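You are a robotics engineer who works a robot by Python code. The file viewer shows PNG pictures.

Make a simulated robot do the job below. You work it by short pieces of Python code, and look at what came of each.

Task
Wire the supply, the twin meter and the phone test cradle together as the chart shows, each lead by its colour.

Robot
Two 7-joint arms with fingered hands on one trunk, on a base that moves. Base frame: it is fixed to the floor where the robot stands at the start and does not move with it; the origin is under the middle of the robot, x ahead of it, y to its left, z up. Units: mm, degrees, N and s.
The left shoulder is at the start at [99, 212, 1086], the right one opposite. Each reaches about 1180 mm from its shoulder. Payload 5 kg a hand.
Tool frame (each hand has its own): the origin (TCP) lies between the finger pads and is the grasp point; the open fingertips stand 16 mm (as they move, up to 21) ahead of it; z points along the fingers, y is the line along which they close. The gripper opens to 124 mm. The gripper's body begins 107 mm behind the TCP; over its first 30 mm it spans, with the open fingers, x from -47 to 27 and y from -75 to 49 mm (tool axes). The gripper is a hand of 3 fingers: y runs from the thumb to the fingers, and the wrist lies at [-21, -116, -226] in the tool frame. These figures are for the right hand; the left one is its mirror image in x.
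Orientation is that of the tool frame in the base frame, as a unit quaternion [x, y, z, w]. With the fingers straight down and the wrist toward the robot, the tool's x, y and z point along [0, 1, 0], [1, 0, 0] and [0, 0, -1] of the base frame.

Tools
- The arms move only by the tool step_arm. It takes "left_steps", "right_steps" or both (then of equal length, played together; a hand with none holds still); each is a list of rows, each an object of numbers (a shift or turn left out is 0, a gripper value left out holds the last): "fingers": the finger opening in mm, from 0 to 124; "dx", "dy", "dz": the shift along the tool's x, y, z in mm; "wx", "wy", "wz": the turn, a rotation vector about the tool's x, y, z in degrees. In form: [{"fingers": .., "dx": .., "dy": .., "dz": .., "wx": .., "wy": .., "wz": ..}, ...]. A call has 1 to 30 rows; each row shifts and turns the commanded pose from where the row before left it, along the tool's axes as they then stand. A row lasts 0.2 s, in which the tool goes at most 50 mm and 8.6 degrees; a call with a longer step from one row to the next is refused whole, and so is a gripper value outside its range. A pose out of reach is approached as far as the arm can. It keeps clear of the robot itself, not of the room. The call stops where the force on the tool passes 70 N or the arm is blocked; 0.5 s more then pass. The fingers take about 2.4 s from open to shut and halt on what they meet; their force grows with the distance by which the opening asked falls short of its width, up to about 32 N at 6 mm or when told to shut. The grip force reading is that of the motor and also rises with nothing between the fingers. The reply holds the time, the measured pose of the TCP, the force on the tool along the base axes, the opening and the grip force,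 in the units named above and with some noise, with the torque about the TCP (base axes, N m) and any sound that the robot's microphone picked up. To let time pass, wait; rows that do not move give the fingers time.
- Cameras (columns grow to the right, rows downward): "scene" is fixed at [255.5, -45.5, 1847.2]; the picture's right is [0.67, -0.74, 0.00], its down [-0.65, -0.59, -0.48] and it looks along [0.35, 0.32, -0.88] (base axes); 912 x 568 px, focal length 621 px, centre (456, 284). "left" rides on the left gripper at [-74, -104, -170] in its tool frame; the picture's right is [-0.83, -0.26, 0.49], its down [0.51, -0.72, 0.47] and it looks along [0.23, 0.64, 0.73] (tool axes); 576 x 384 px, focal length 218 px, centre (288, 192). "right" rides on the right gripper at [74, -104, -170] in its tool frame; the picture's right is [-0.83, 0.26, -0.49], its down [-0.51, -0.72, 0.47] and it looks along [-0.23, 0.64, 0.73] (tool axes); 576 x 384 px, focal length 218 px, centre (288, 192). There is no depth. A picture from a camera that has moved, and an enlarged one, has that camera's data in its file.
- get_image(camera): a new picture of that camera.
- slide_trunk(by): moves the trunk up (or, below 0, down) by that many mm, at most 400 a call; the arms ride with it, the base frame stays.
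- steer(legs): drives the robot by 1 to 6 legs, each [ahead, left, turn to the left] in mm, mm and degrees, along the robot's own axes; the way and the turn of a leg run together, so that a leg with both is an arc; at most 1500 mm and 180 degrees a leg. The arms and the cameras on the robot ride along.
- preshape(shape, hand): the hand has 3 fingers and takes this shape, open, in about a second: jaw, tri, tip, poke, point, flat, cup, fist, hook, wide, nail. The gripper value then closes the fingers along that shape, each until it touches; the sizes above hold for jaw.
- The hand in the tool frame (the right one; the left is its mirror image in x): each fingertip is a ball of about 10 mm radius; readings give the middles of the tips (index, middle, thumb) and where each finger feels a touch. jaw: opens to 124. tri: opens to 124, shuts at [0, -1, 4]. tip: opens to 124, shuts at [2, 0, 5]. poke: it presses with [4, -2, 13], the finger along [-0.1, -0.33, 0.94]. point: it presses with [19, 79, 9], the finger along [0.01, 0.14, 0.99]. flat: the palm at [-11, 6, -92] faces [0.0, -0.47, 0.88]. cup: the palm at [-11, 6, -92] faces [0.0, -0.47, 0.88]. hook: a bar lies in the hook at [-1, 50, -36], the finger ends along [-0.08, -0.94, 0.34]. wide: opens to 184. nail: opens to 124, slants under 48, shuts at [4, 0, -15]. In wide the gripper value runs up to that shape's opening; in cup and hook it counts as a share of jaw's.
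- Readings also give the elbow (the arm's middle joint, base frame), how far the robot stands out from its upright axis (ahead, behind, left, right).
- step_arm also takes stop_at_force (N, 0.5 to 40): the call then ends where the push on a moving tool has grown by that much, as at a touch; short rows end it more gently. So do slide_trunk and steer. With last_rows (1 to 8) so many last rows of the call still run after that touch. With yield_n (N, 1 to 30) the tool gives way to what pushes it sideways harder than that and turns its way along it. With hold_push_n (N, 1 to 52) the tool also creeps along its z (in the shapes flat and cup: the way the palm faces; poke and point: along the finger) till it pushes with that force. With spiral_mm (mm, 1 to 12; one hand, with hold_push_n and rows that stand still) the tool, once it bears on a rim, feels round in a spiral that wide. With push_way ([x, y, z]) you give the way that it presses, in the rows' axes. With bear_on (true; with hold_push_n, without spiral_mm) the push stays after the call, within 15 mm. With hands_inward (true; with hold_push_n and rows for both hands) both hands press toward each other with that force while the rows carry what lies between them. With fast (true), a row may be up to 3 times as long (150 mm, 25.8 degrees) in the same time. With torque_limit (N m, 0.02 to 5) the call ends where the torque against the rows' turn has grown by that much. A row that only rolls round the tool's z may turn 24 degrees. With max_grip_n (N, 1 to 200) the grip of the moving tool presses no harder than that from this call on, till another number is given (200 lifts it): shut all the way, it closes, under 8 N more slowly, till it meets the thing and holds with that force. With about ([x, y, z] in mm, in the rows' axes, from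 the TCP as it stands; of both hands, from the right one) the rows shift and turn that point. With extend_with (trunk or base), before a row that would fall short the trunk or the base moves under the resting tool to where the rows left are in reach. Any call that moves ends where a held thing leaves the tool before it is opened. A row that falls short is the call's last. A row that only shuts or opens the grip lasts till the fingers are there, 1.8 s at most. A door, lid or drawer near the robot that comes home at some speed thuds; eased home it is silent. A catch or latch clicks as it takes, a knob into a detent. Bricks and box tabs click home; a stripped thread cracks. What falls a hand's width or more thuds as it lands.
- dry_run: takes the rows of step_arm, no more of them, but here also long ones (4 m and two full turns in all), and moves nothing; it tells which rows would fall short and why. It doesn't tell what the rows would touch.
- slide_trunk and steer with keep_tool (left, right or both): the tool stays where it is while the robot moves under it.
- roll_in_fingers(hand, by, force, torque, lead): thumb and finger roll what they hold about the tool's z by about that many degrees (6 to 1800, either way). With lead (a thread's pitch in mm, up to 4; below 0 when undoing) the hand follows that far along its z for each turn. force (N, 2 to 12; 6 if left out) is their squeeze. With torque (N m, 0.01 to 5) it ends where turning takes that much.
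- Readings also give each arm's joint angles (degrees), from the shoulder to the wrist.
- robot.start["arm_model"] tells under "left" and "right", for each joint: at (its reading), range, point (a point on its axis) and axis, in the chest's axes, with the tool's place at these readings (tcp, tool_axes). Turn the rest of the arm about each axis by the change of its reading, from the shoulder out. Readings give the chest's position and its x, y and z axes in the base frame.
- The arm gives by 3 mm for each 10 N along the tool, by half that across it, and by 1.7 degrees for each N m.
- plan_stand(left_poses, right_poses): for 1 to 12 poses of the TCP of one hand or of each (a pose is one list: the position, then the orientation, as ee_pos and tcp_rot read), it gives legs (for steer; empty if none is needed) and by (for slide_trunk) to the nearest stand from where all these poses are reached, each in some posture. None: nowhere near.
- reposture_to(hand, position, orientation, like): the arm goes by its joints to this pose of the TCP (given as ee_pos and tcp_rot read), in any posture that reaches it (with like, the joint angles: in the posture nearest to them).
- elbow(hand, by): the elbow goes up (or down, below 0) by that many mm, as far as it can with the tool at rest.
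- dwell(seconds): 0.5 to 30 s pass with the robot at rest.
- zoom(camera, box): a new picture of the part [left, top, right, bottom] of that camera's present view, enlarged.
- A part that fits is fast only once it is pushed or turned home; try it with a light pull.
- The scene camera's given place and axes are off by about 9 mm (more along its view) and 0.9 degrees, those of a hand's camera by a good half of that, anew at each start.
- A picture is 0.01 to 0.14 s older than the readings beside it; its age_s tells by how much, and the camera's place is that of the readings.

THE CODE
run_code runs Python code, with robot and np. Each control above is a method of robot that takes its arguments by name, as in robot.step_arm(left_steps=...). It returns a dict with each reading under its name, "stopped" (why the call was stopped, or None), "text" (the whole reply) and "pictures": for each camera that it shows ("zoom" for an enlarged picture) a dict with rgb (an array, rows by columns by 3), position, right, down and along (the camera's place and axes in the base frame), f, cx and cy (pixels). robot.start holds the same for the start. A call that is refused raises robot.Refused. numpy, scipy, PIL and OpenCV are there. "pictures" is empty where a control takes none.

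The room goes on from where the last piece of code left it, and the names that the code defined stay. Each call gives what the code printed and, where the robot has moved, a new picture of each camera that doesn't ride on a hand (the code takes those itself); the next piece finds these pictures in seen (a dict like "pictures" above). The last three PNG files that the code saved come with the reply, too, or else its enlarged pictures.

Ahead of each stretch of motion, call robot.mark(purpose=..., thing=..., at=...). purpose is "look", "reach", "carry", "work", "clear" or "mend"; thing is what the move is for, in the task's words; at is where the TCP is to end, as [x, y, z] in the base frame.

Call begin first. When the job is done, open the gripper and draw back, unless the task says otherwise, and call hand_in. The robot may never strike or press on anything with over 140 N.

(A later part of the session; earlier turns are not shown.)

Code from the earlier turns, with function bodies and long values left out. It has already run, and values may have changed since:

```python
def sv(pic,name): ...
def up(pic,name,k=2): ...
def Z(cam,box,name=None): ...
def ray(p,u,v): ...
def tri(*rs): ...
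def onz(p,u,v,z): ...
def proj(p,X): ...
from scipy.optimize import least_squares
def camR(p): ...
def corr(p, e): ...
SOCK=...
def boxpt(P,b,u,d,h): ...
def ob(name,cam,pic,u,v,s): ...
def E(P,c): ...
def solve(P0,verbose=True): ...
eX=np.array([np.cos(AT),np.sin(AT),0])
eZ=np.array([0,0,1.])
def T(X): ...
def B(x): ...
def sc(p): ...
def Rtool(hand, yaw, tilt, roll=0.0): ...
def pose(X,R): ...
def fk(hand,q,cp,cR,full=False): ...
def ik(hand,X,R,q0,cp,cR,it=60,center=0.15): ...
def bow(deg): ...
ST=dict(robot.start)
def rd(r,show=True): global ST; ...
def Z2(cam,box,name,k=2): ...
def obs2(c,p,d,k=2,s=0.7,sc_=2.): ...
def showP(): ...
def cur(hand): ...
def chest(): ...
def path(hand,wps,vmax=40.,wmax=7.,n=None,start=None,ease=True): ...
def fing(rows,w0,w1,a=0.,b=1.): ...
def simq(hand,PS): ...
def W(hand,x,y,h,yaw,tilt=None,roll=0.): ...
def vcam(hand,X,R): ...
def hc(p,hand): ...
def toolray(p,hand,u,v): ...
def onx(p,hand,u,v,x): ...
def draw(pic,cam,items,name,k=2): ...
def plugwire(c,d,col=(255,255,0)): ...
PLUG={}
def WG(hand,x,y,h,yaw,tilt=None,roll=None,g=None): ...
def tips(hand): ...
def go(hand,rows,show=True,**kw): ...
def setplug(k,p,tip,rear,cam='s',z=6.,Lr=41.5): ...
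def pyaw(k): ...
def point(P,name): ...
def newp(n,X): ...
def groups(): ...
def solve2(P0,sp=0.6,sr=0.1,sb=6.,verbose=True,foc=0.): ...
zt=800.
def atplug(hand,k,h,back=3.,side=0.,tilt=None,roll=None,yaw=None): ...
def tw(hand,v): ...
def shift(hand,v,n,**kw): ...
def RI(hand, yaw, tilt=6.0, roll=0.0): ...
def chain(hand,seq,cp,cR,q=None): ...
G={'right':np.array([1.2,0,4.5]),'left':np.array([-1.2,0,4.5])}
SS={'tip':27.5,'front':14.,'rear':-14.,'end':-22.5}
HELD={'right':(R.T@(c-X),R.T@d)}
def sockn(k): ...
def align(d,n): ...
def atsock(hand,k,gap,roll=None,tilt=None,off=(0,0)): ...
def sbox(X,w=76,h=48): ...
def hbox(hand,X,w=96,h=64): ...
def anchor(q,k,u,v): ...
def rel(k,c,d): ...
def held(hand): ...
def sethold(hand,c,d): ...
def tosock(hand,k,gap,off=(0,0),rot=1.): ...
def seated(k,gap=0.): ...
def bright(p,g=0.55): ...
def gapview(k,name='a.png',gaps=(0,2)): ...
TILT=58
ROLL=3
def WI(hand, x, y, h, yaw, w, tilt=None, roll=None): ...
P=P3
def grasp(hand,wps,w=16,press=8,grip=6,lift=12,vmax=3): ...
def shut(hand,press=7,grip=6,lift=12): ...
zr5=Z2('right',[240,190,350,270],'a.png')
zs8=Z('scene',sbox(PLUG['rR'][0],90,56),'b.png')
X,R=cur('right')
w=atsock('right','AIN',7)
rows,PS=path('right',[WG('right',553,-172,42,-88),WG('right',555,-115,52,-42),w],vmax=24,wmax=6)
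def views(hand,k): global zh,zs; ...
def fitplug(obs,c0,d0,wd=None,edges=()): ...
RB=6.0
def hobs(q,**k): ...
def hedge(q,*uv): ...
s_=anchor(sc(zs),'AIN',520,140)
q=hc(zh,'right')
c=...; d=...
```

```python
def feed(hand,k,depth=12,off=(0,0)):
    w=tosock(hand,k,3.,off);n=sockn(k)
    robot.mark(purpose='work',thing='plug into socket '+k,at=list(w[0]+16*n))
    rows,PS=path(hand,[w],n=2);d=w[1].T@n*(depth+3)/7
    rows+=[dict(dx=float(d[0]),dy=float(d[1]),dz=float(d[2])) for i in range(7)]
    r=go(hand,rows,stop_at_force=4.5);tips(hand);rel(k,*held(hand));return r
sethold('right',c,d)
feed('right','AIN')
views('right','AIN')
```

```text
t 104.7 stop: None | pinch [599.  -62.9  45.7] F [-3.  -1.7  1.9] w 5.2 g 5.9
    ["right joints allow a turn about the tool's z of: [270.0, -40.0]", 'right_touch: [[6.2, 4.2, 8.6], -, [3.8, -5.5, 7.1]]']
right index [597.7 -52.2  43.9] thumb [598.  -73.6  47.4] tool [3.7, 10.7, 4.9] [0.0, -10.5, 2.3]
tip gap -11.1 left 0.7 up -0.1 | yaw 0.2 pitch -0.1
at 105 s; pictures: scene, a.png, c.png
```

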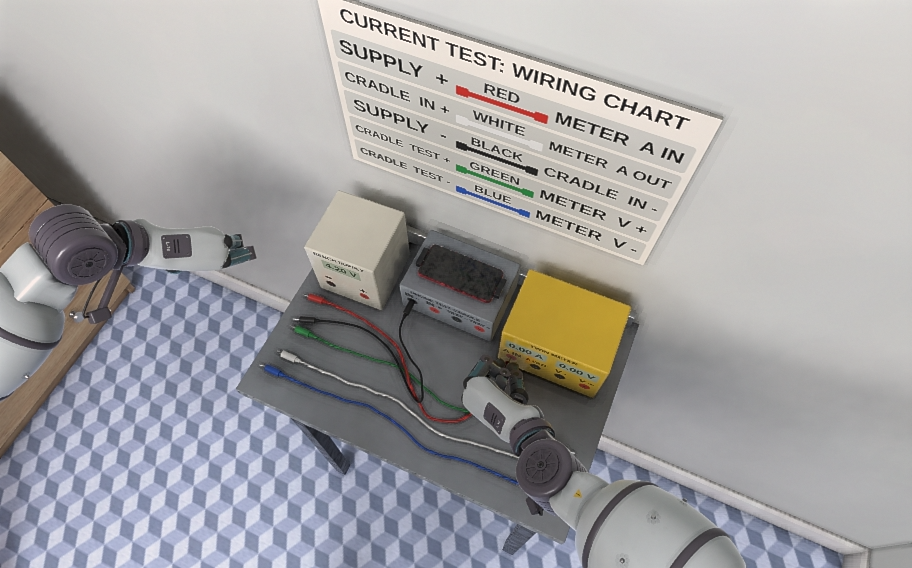

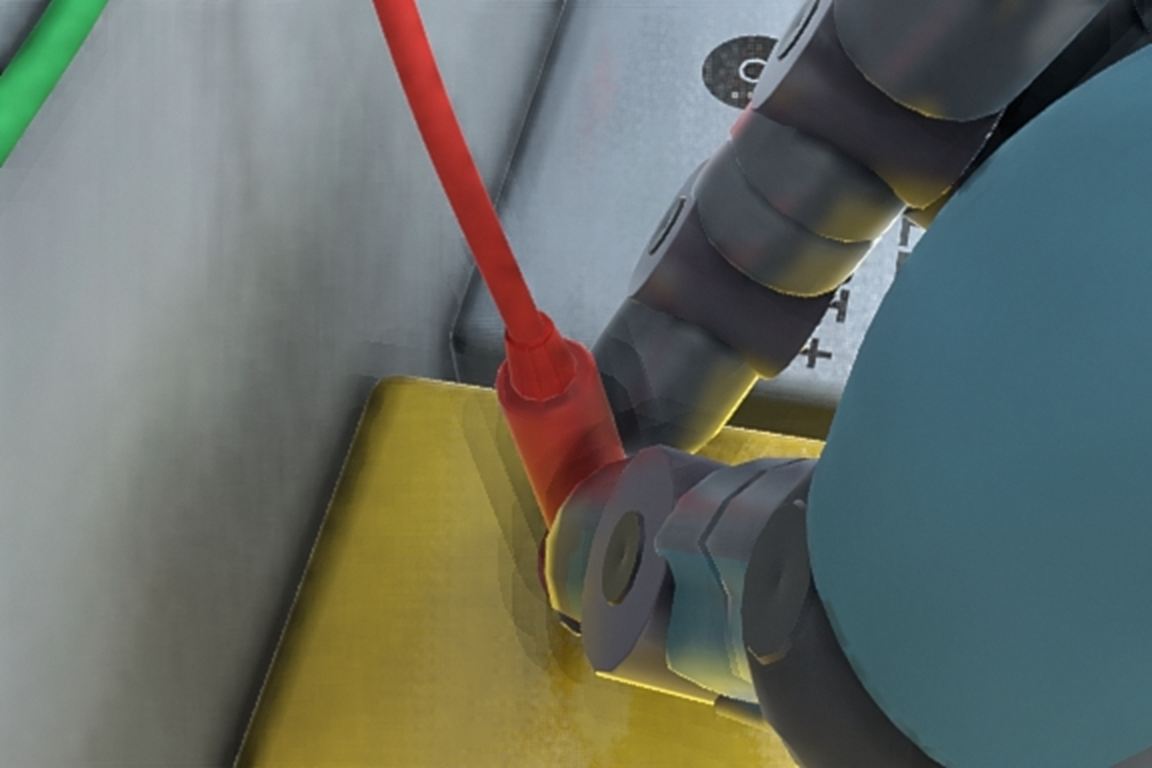

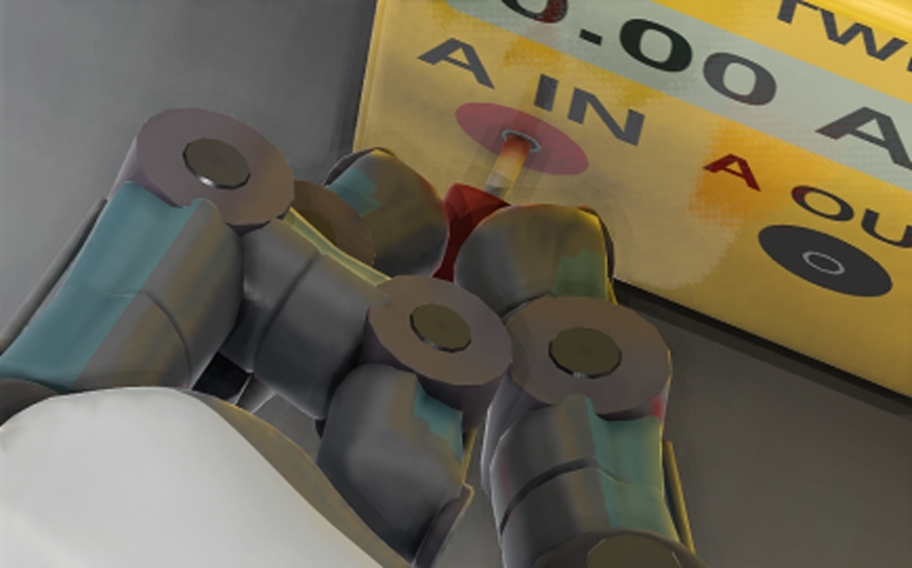

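```python
s_=anchor(sc(zs),'AIN',520,140);q=hc(zh,'right')
c,d=fitplug([(s_,'front',489,206,5)]+hobs(q,end=(528,331),rear=(545,381)),*held('right'),edges=hedge(q,(498,390),(548,520),(594,362),(622,452))+[(s_,445,195,0.4)])
rel('AIN',c,d);tips('right')
print('T- resid',proj(q,point(P,'T-'))*2-[757,72])
```

```text
anchor px [-1.9  1.6] mm [-0.3  0.2]
plug centre [596.9 -64.5  36. ] tip [624.1 -65.8  40.3] yaw -2.7 pitch 9.1 res [ 0.1 -1.1  0.3 -0.2  0.4 -0.9 -3.1 -2.4 -1.9 -3.  -0.5]
tip gap -4.1 left 0.2 up 0.4 | yaw -2.3 pitch 9.1
right index [597.7 -52.2  43.9] thumb [598.  -73.6  47.4] tool [3.7, 10.7, 4.9] [0.0, -10.5, 2.3]
T- resid [-0.6  2.7]
at 105 s; pictures: none, as the robot has not moved
```

```python
X,R=cur('right');tgt=c-6*d
robot.mark(purpose='mend',thing='red lead at METER A IN',at=list(tgt-R@G['right']))
rows,PS=path('right',[(tgt-R@G['right'],R)],n=3)
for x in rows: x['fingers']=15
r=go('right',[{'fingers':15}]+rows);tips('right')
views('right','AIN')
```

```text
t 106.7 stop: None | pinch [591.2 -64.2  34.8] F [0.1 0.1 0.2] w 15.4 g 0.1
    ["right joints allow a turn about the tool's z of: [270.0, -40.0]"]
right index [590.3 -47.5  33.9] thumb [590.8 -82.   35.9] tool [2.9, 16.7, 4.9] [0.0, -17.7, 2.9]
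at 107 s; pictures: scene, a.png, c.png
```

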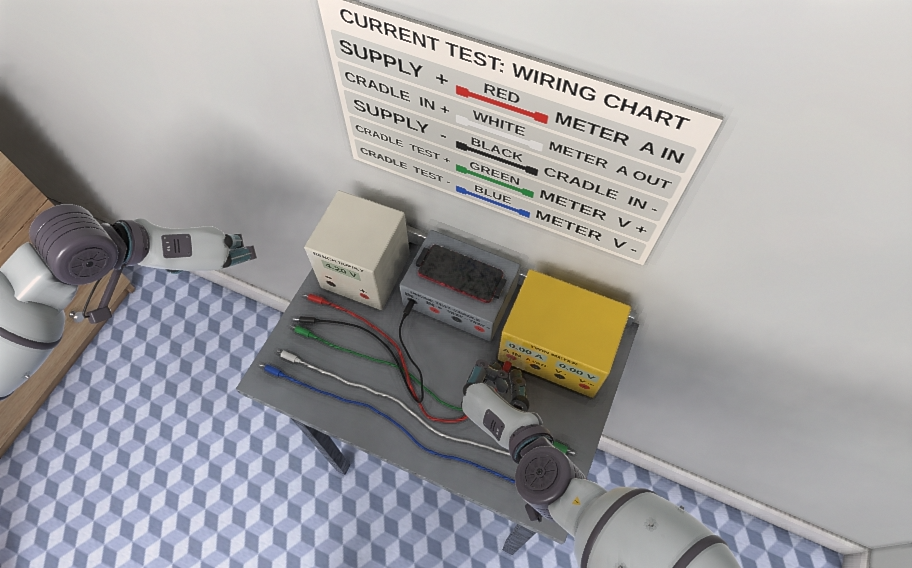

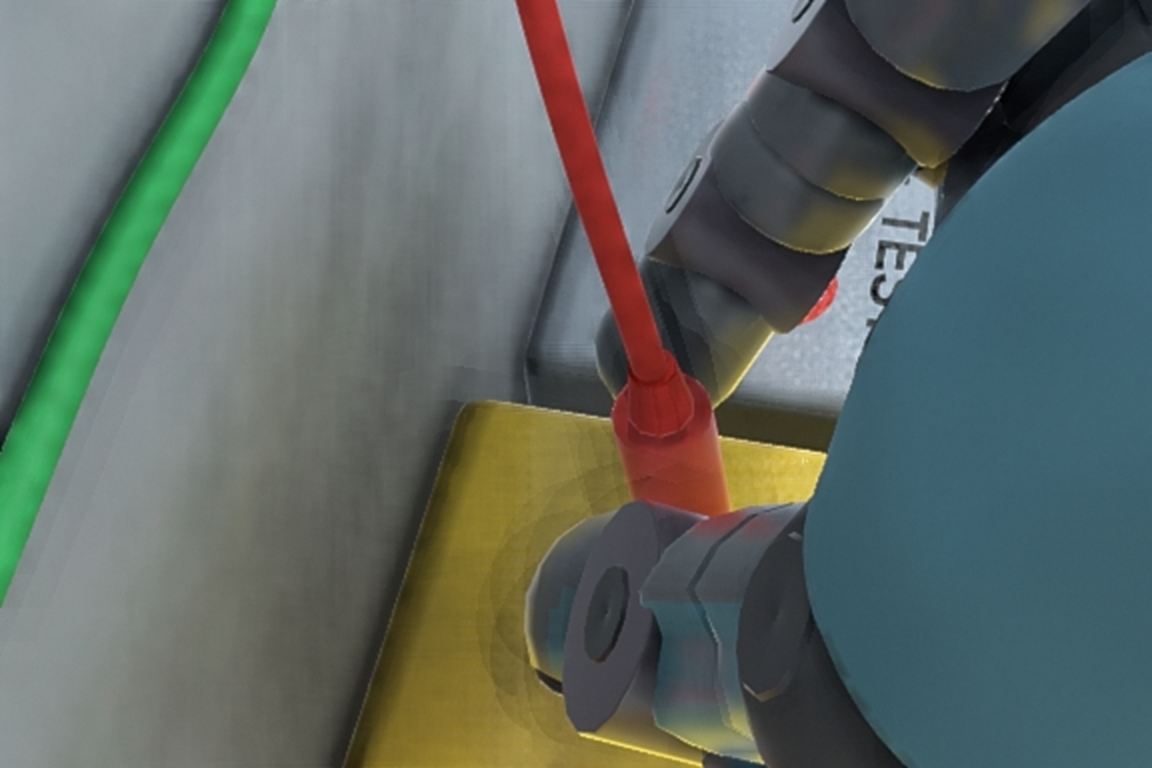

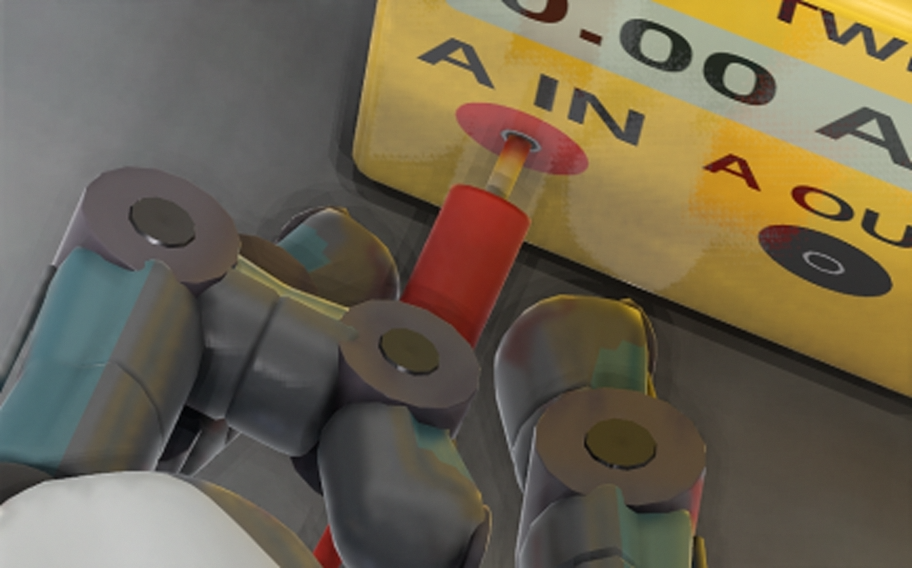

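```python
s_=anchor(sc(zs),'AIN',520,140);q=hc(zh,'right')
c,d=fitplug([(s_,'front',489,207,3)]+hobs(q,end=(653,366),rear=(662,412)),c,d,edges=hedge(q,(613,420),(633,495),(714,405),(729,505))+[(s_,408,290,0.2),(s_,484,325,0.2)])
rel('AIN',c,d);sethold('right',c,d)
k='AIN';n=T(sockn(k));pg=c-6*d-point(P,k);l=np.cross(eZ,sockn(k));dl,du=-(pg@l),-pg[2];print('to axis',dl,du)
robot.mark(purpose='work',thing='red lead into METER A IN',at=list(cur('right')[0]+11*sockn(k)))
r=go('right',[{'fingers':0}]+shift('right',T(l)*dl+[0,0,du]+n*1.5,2)+shift('right',n*9,5),max_grip_n=15,stop_at_force=12);tips('right');rel('AIN',*held('right'))
views('right','AIN')
```

```text
anchor px [-1.9  1.6] mm [-0.3  0.2]
plug centre [596.  -65.2  37.2] tip [623.5 -65.3  39.4] yaw -0.3 pitch 4.7 res [-0.3 -0.6  0.5  0.1  0.4 -0.9 -0.6 -2.5 -0.9 -1.7 -1.8 -1.9]
tip gap -3.5 left 0.7 up -0.5 | yaw -0.0 pitch 4.7
to axis -0.6650475275074108 3.194531656729623
t 109.2 stop: None | pinch [598.3 -64.9  37.4] F [-7.8 -1.2 -0.9] w 8.6 g 15.1
    ["right joints allow a turn about the tool's z of: [270.0, -40.0]", 'right_touch: [[1.2, 5.8, 2.8], -, [-1.0, -4.9, 3.5]]']
right index [597.9 -52.3  36.4] thumb [597.8 -78.2  38.1] tool [2.6, 12.6, 5.2] [0.5, -13.2, 3.1]
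tip gap -10.6 left -0.0 up 2.1 | yaw -0.0 pitch 4.6
at 109 s; pictures: scene, a.png, c.png
```

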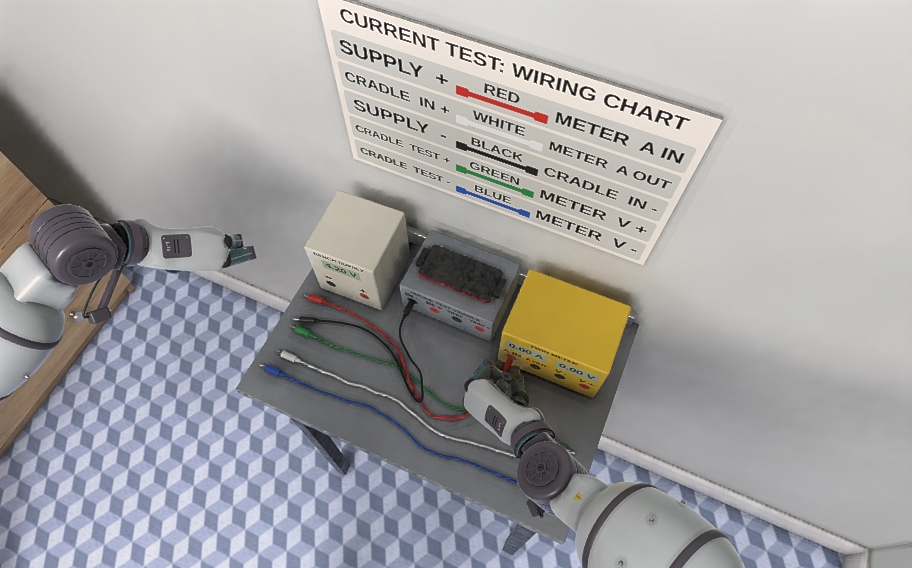

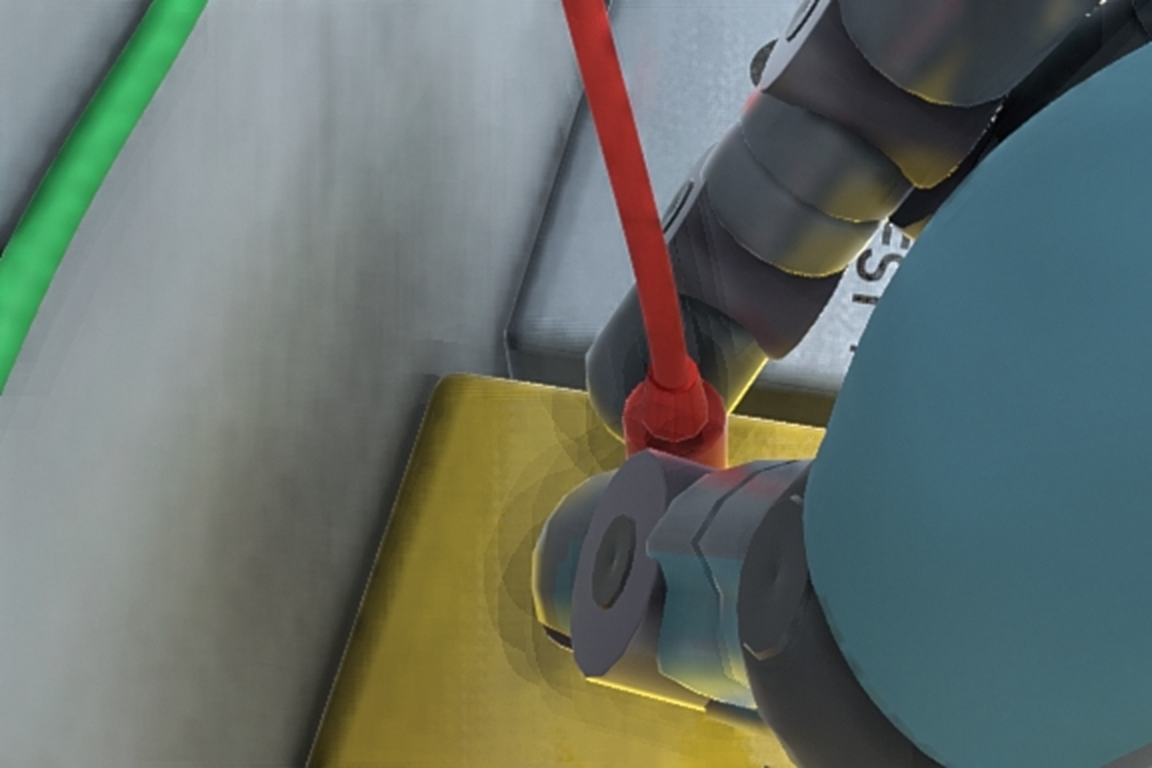

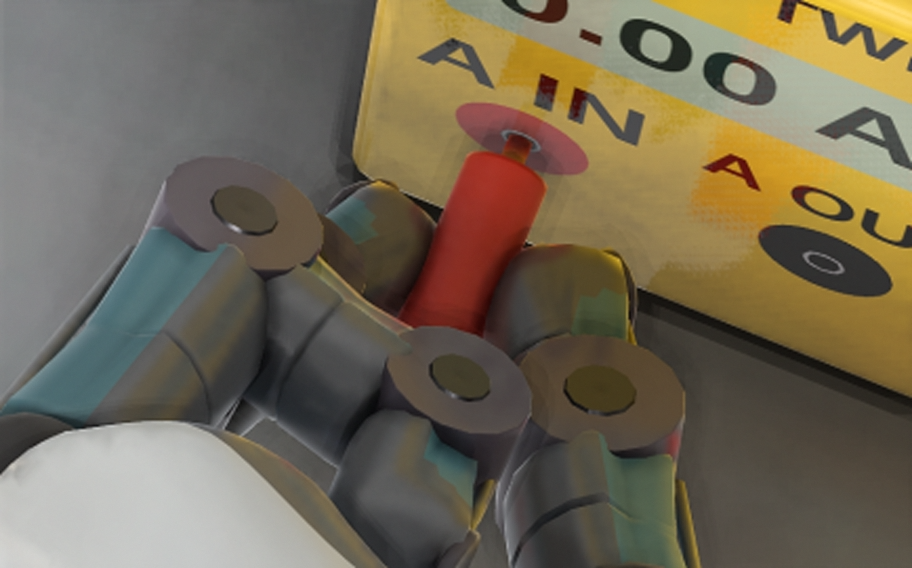

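```python
r=go('right',shift('right',n*2+[0,-0.5,1.2],1)+shift('right',n*10,6),stop_at_force=14);tips('right')
gapview('AIN');
```

```text
t 111.0 stop: None | pinch [608.5 -63.9  36.4] F [-9.9  1.4 -1.6] w 8.7 g 15.0
    ["right joints allow a turn about the tool's z of: [270.0, -40.0]", 'right_touch: [[0.4, 7.1, 3.3], -, [-0.5, -4.3, 1.9]]']
right index [607.4 -51.4  35.4] thumb [607.7 -75.7  36.3] tool [3.0, 12.5, 4.7] [1.3, -11.8, 3.4]
at 111 s; pictures: scene, a.png
```

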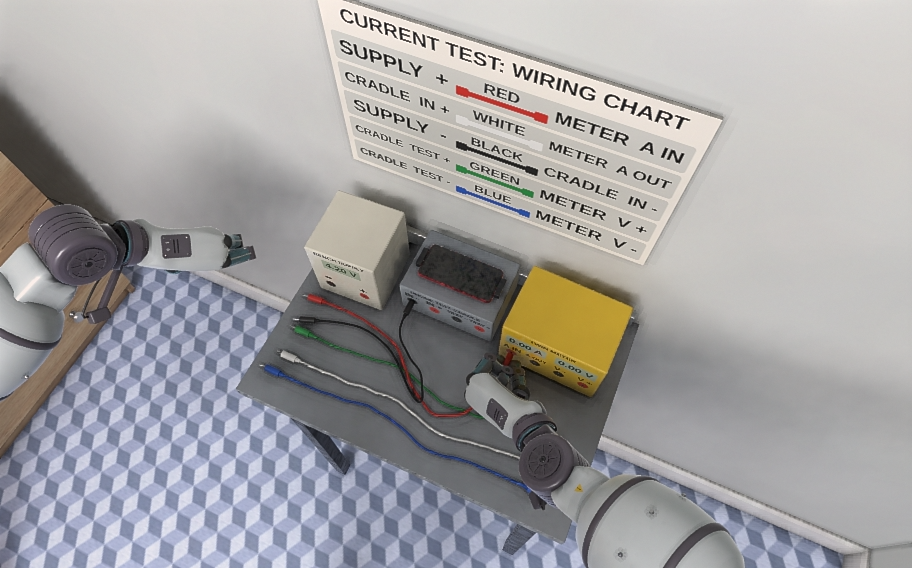

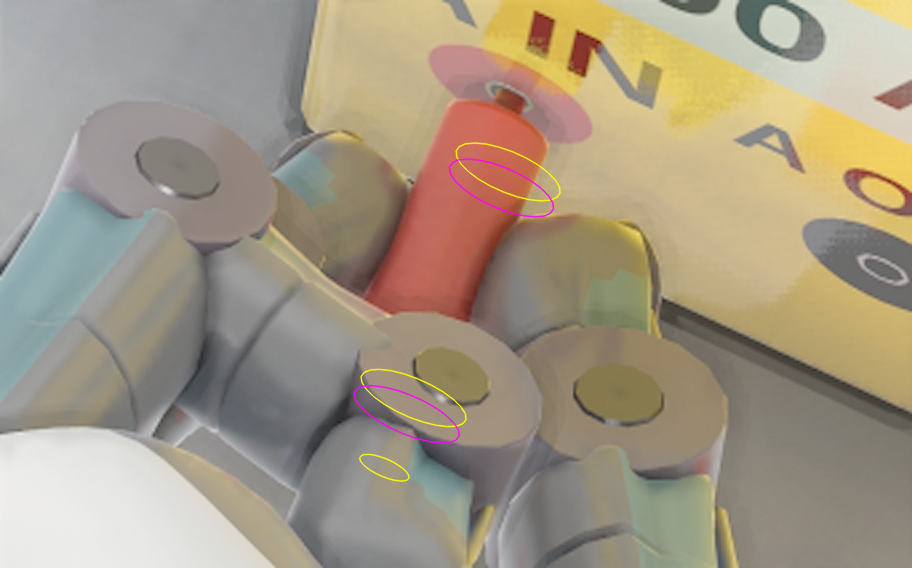

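```python
robot.mark(purpose='reach',thing='twin meter, to hold it down',at=list(WG('left',684,-112,140,0,15,0)[0]))
wl=WG('left',684,-112,160,0,15,0)
rows,PS=path('left',[WG('left',585,400,205,24,25,0),WG('left',640,150,225,8,18,0),WG('left',680,-85,190,0,15,0),wl],vmax=38,wmax=6);fing(rows,112,44,0,0.6);print(len(rows));simq('left',PS)
d_=robot.dry_run(left_steps=rows)['text'];print(d_)
if 'every row is in reach' in d_:
    r=rd(robot.preshape(shape='tip',hand='left'),False)
    r=go('left',rows);tips('left')
    L3=robot.get_image(camera='left')['pictures']['left'];up(L3,'l.png')
    zs=Z('scene',[480,260,650,410],'c.png')
```

```text
21
left margins [32, 33, 33, 34, 35, 36, 37, 38, 37, 36, 35, 36, 36, 37, 38, 39, 38, 36, 35, 33, 32] q [ 77.   9. -54.  75.  65. -70. -46.] elbow [ 345.  312. 1085.]
every row is in reach
left fingertips at the last pose, as now bent (base frame): [[686.0, 83.0, 979.0], [682.0, 114.0, 1024.0], [670.0, 135.0, 980.0]]
t 117.4 stop: None | pinch [ 685.5 -112.4  160. ] F [-0.4  0.1  0.2] w 43.5 g 0.1
    ["left joints allow a turn about the tool's z of: [130.0, -170.0]"]
left index [ 685.5 -143.   159.3] thumb [686.4 -79.3 160.8] tool [-1.4, 30.6, 5.2] [0.0, -33.1, 4.0]
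at 117 s; pictures: scene, l.png, c.png
```

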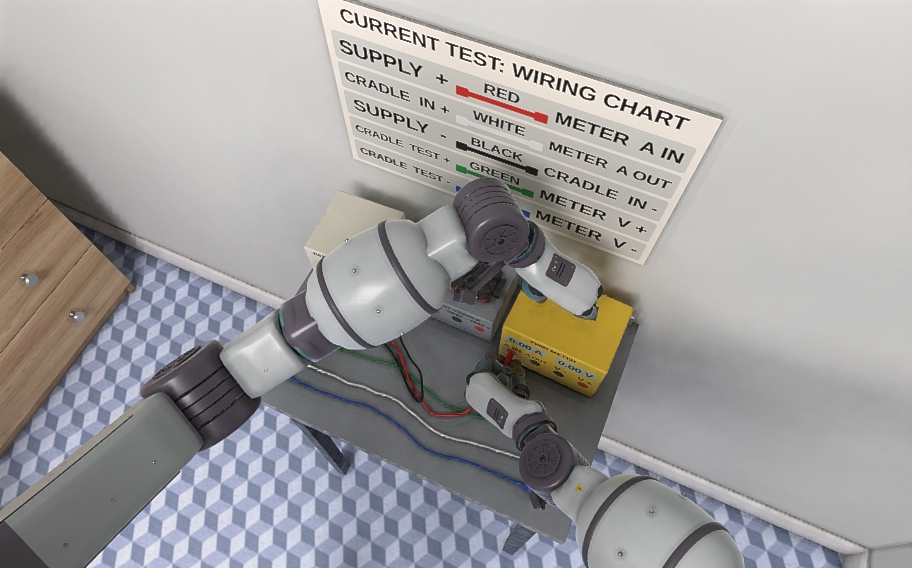

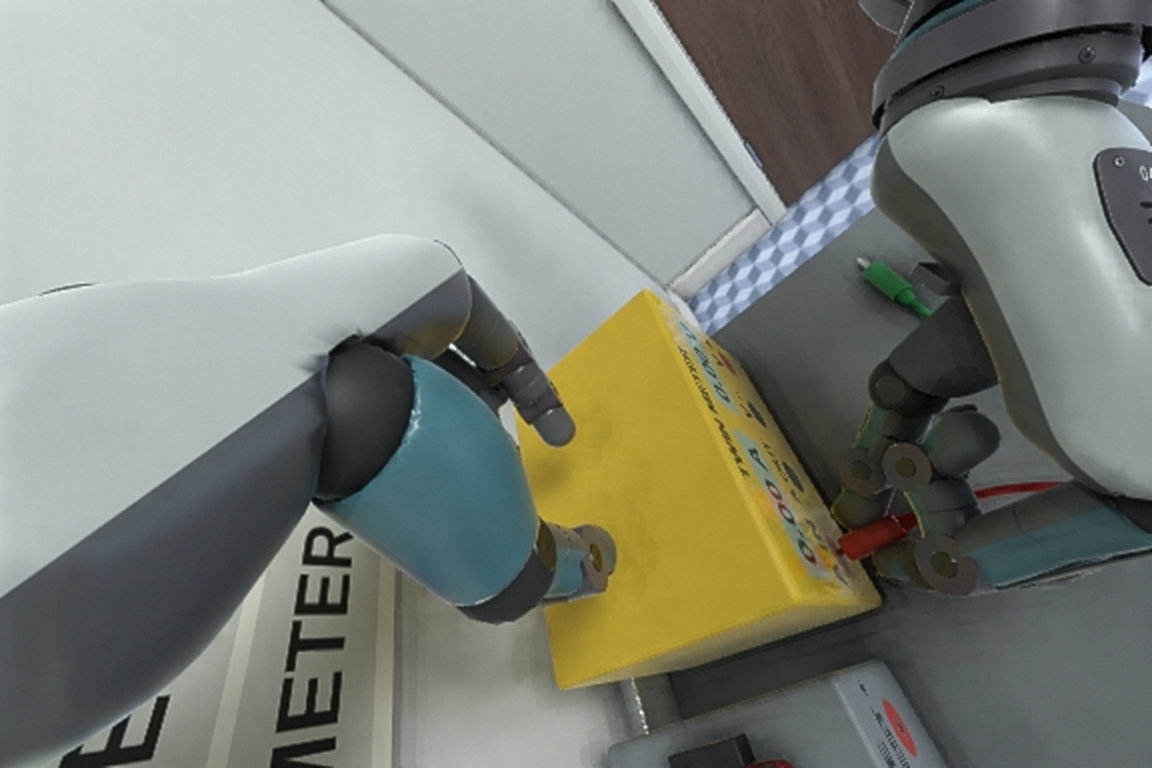

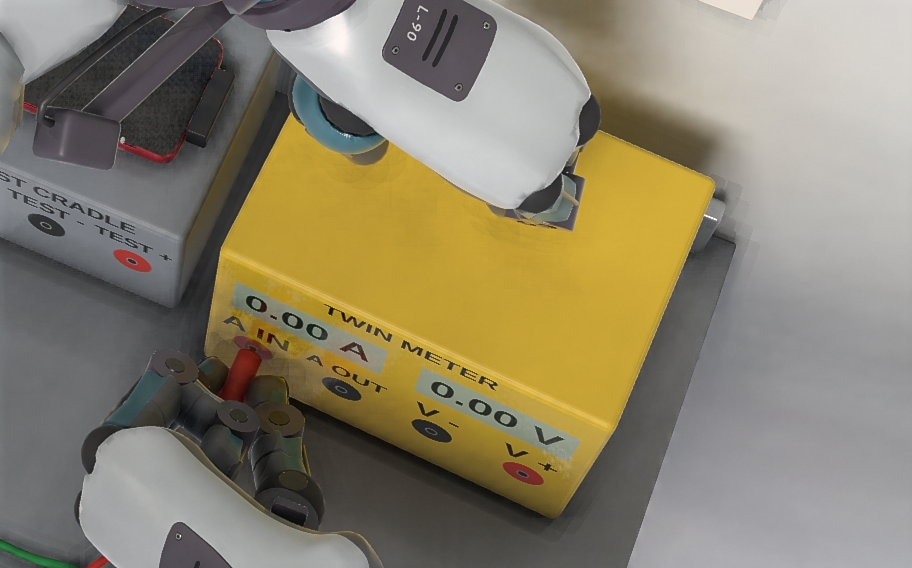

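```python
def refit(b,obs):
    global P
    def res(x):
        Q=dict(P);Q[b+'x'],Q[b+'y'],Q[b+'a']=x
        return np.concatenate([proj(q,point(Q,k))-[u,v] for q,k,u,v in obs])
    o=least_squares(res,[P[b+'x'],P[b+'y'],P[b+'a']]);P=dict(P);P[b+'x'],P[b+'y'],P[b+'a']=o.x
    print('yaw',round(o.x[2]-18.5,2),'res',o.fun.round(1),{k:T(point(P,k)).round(1).tolist() for k in SOCK if SOCK[k][0]==b})
PM0=dict(P)
s_=sc(zs);refit('M',[(s_,'AOUT',342,389),(s_,'V-',432,431),(s_,'V+',523,473)])
robot.mark(purpose='work',thing='twin meter, held down',at=list(WG('left',685,-112,139,0,15,0)[0]))
r=go('left',shift('left',[0,0,-28],6),stop_at_force=5)
r=go('left',[{},{},{},{}],hold_push_n=20,bear_on=True,push_way=tw('left',-eZ));tips('left')
zs=Z('scene',[490,325,600,400],'c.png')
print(T(ST['right_force']))
```

```text
yaw -3.61 res [-0.2  0.  -0.  -0.2  0.2  0.2] {'AIN': [628.9, -62.9, 839.9], 'AOUT': [626.1, -107.0, 839.9], 'V-': [623.4, -151.1, 839.9], 'V+': [620.6, -194.9, 839.9]}
t 119.4 stop: stopped in row 6 (left hand): the force on the tool changed by as much as was asked; the commanded pose now lies on the row's line, as far along as the tool got | pinch [ 686.2 -112.9  136.7] F [0.3 0.1 2.5] w 44.5 g 0.0
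    ["left joints allow a turn about the tool's z of: [130.0, -170.0]", "stopped in row 6 (left hand): the force on the tool changed by as much as was asked; the commanded pose now lies on the row's line, as far along as the tool got", 'left_touch: [[-4.9, 33.5, 16.0], -, [-5.0, -37.7, 15.3]]']
t 120.3 stop: None | pinch [ 685.7 -113.2  136.5] F [ 0.8  1.5 21.6] w 44.4 g 0.1
    ["left joints allow a turn about the tool's z of: [120.0, -170.0]", 'left_mean force: [-0.33, 0.54, 13.79]', 'left_still pressing with: 20', 'left_touch: [[-3.7, 33.7, 15.4], -, [-4.0, -36.4, 16.0]]']
left index [ 686.3 -144.3  136.2] thumb [687.1 -80.6 138.3] tool [-0.8, 31.1, 4.9] [0.7, -32.6, 3.2]
[-0.7  0.8 -2.4]
at 120 s; pictures: scene, c.png
```

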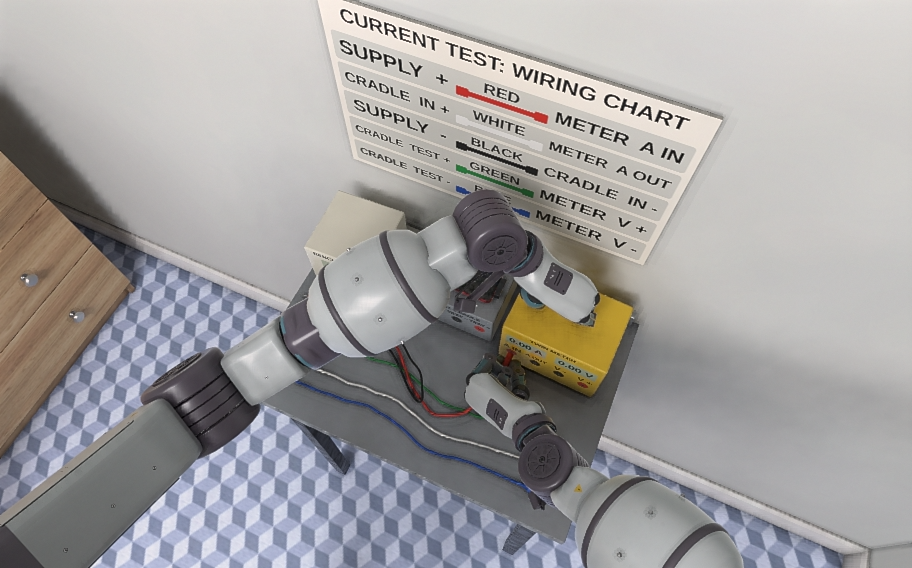

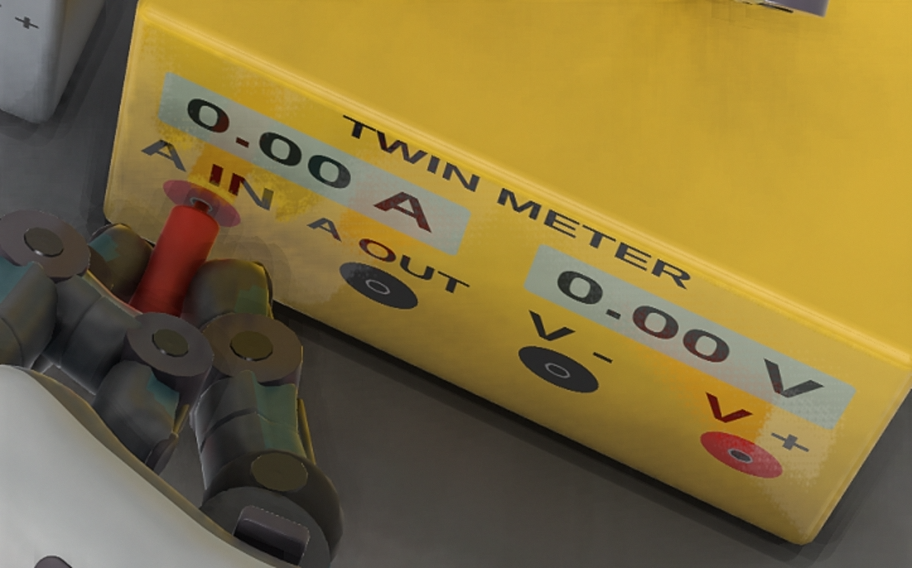

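```python
def regrip(hand,k,gap,back=7.,dh=0.,w=16,grip=16):
    n=sockn(k);X,R=cur(hand);ct,dt=HELD[hand]
    yaw=np.degrees(np.arctan2(T(n)[1],T(n)[0]));R2=Rtool(hand,yaw,TILT,ROLL)
    tgt=point(P,k)-(gap+14+back)*n+dh*eZ
    rows,PS=path(hand,[(tgt-R2@G[hand],R2)],n=2)
    for x in rows: x['fingers']=w
    r=go(hand,[{'fingers':w}]+rows+[{'fingers':0}],max_grip_n=grip);tips(hand);return r
def press(hand,k,dist,f=22,nrows=None):
    n=T(sockn(k));robot.mark(purpose='work',thing='plug pressed home in '+k,at=list(cur(hand)[0]+dist*0.5*sockn(k)))
    r=go(hand,shift(hand,n*dist,nrows or int(np.ceil(dist/1.8))),stop_at_force=f);tips(hand);return r
tips('right')
robot.mark(purpose='mend',thing='red lead at METER A IN',at=list(cur('right')[0]+B([-4,2,3])))
regrip('right','AIN',4.)
press('right','AIN',15)
gapview('AIN');print(T(ST['left_force']))
```

```text
right index [606.9 -50.9  36.2] thumb [607.  -75.5  38.8] tool [3.0, 12.5, 4.7] [0.1, -12.0, 2.3]
t 124.0 stop: None | pinch [604.8 -61.5  39.5] F [-2.5  2.2 -0.1] w 6.5 g 15.8
    ["right joints allow a turn about the tool's z of: [260.0, -40.0]", 'right_touch: [[2.3, 5.8, 5.0], -, [1.4, -6.7, 4.2]]']
right index [605.2 -48.8  38.1] thumb [602.7 -75.6  40.7] tool [3.1, 12.6, 5.3] [0.2, -14.1, 2.4]
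t 126.3 stop: None | pinch [610.6 -60.6  39.5] F [-21.5   2.3   2.9] w 6.8 g 15.8
    ["right joints allow a turn about the tool's z of: [260.0, -40.0]", 'heard: snap', 'right_touch: [[1.6, 6.0, 5.1], -, [2.2, -6.4, 4.3]]']
right index [611.  -47.9  38.1] thumb [608.5 -74.7  39.8] tool [3.1, 12.6, 5.3] [1.0, -14.2, 2.8]
[ 4.2 -2.6 17.9]
at 126 s; pictures: scene, a.png
```

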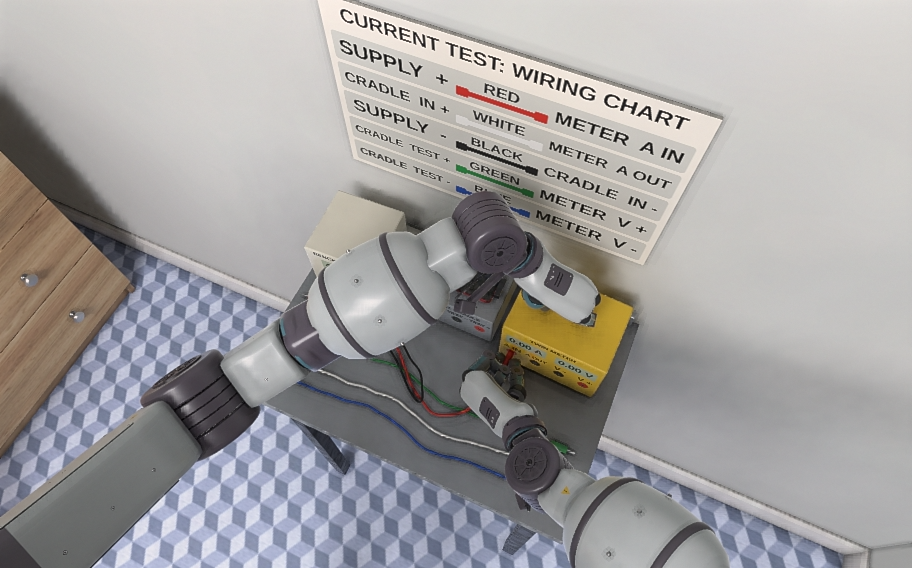

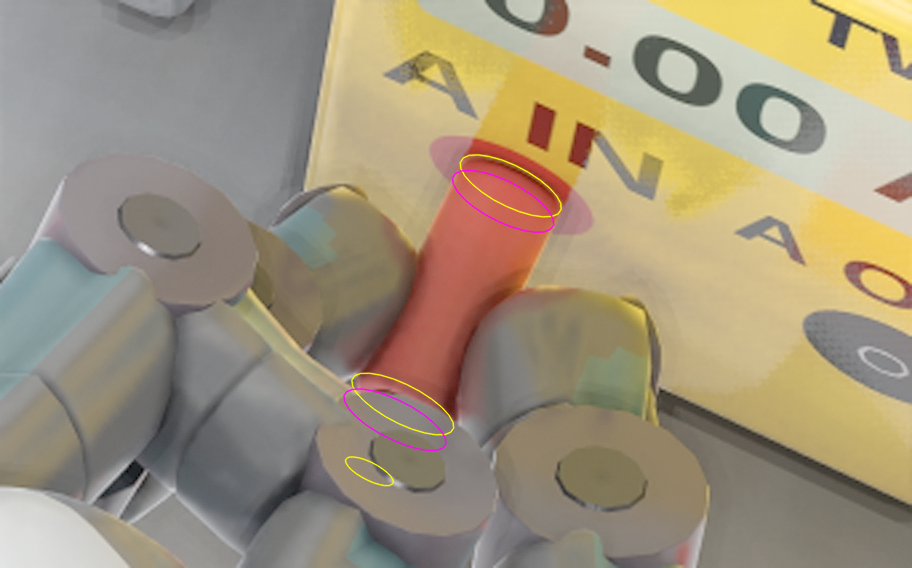

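```python
def pull(hand,k):
    n=T(sockn(k));f=-(T(ST[hand+'_force'])@n);dist=(f+3.5)/2.1
    robot.mark(purpose='work',thing='pull test at '+k,at=list(cur(hand)[0]-2*sockn(k)))
    r=go(hand,shift(hand,-n*dist,3)+[{},{}]);return r
pull('right','AIN');gapview('AIN','b.png')
def leave(hand,k,wps,w=17,vmax=32):
    sp=T(point(P,k));X,R=cur(hand)
    robot.mark(purpose='clear',thing='plug in '+k,at=list(B([sp[0]-50,sp[1],zt+85])))
    go(hand,[{'fingers':17}],show=False)
    X,R=cur(hand)
    rows,PS=path(hand,[(X+B([-10,0,22]),R)]+wps,vmax=vmax,wmax=6.5);fing(rows,17,w,0.3,0.6);simq(hand,PS)
    return rows,PS
hov=atplug('right','wR',27,7)
rows,PS=leave('right','AIN',[WG('right',560,-85,105,-15,54),WG('right',495,-175,75,-70,56),hov])
robot.mark(purpose='reach',thing='white lead, right plug',at=list(hov[0]))
r=go('right',rows);tips('right')
zh=Z2('right',[190,150,370,290],'a.png')
zs=Z('scene',sbox(PLUG['wR'][0],100,64),'c.png')
```

```text
t 127.7 stop: None | pinch [608.2 -61.   39.3] F [1.4 3.9 1.2] w 6.0 g 16.0
    ["right joints allow a turn about the tool's z of: [260.0, -40.0]", 'right_mean force: [-0.72, 3.27, 0.95]', 'right_touch: [[1.8, 5.7, 5.4], -, [1.9, -5.9, 3.8]]']
right margins [32, 30, 26, 22, 20, 19, 17, 17, 17, 17, 18, 19, 14, 9, 5, 2, 0, -1] q [  62.   37.  -82.  112.  -13. -115.   43.] elbow [ 211. -421. 1029.]
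t 133.9 stop: None | pinch [ 471.9 -190.4   27. ] F [-0.5 -0.6  0.4] w 17.8 g 0.0
    ["right joints allow a turn about the tool's z of: [20.0, -210.0]"]
right index [ 490.  -190.6   27.4] thumb [ 453.2 -190.4   27.7] tool [1.7, 18.1, 4.8] [-0.4, -18.6, 3.7]
at 134 s; pictures: scene, b.png, a.png, c.png
```

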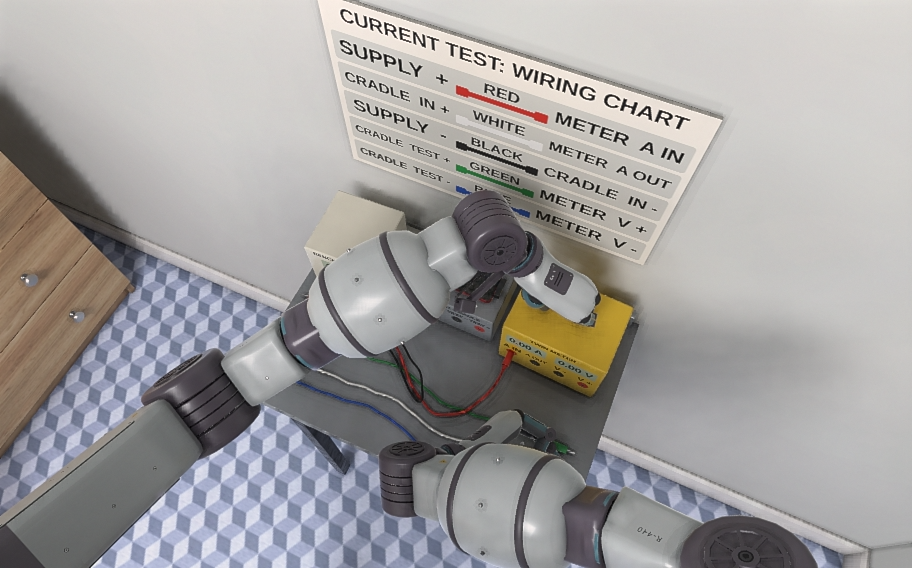

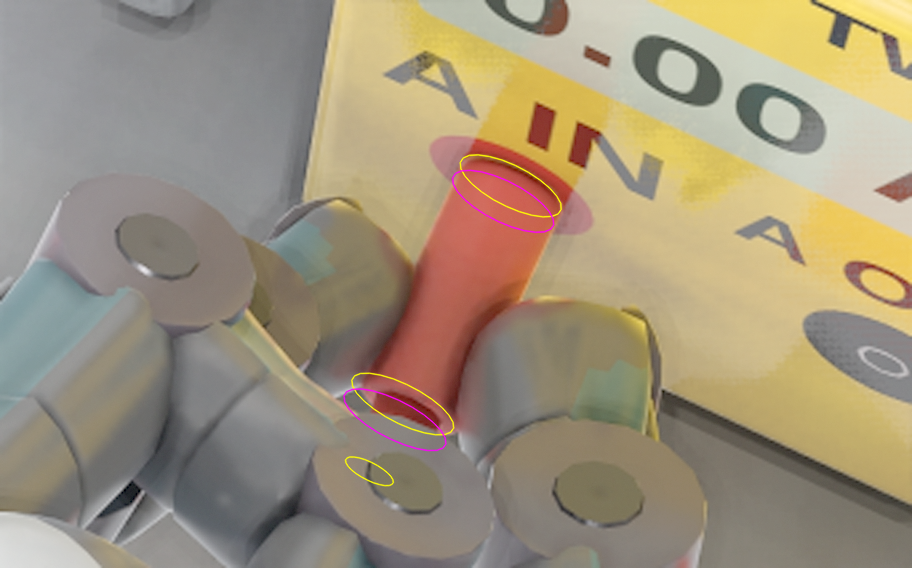

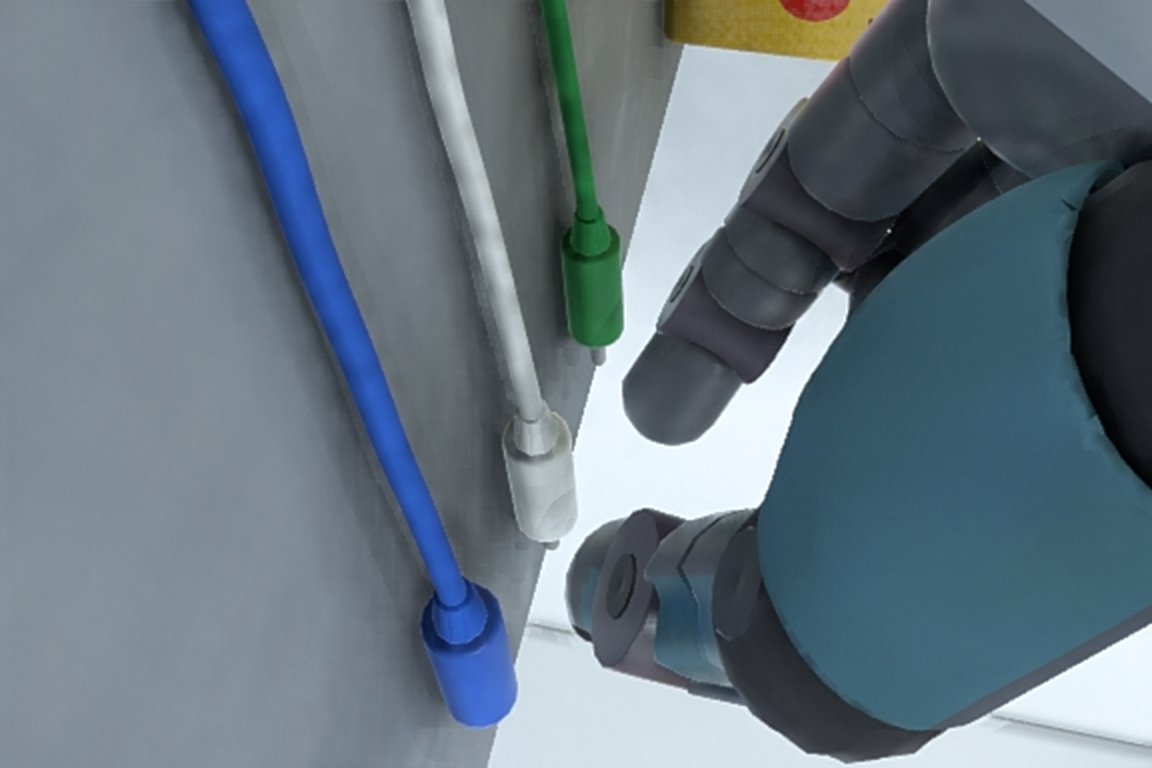

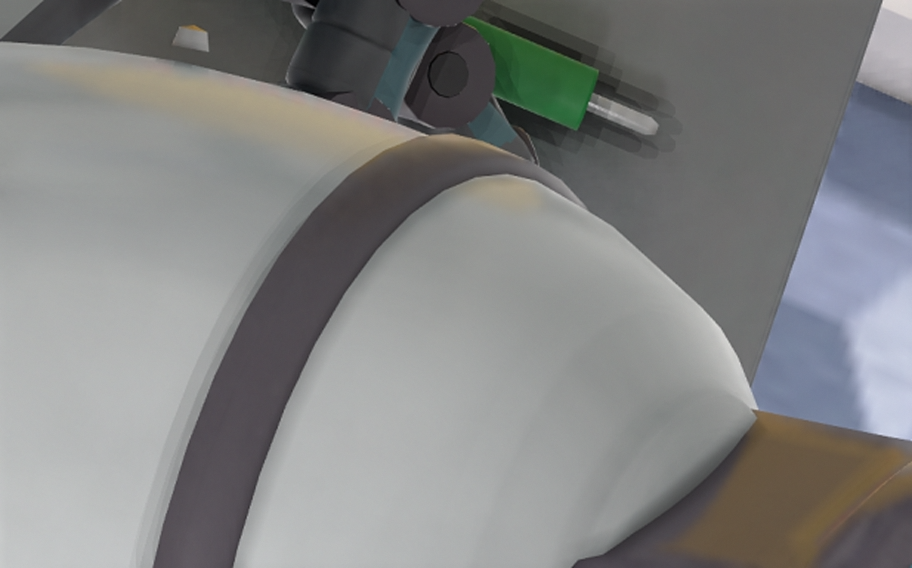

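```python
print(ST['right_joint angles'],T(ST['right_elbow']))
q=hc(zh,'right')
for k,(u,v) in {'wR':(532,414),'bR':(455,592),'gR':(589,216)}.items():
    c,d=PLUG[k];print(k,'model',proj(q,c-22.5*d)*2,'seen',(u,v),'on table',T(onz(q,u/2,v/2,zt+6)),T(c-22.5*d))
rows,PS=path('right',[atplug('right','wR',3,7)],vmax=3,ease=False)
print(robot.dry_run(right_steps=rows)['text'])
```

```text
[95.7, 30.7, -123.2, 112.3, 21.4, -115.0, 76.9] [ 343.2 -377.9 1200.6]
wR model [532.6 409.3] seen (532, 414) on table [ 472.1 -174.5  806. ] [ 472.7 -174.   806. ]
bR model [453.5 592.4] seen (455, 592) on table [ 433.8 -161.   806. ] [ 433.5 -160.3  806. ]
gR model [588.8 212.4] seen (589, 216) on table [ 515.8 -172.6  806. ] [ 515.8 -171.6  806. ]
every row is in reach
right fingertips at the last pose, as now bent (base frame): [[525.0, -23.0, 804.0], [488.0, 13.0, 848.0], [490.0, -34.0, 804.0]]
at 134 s; pictures: scene
```

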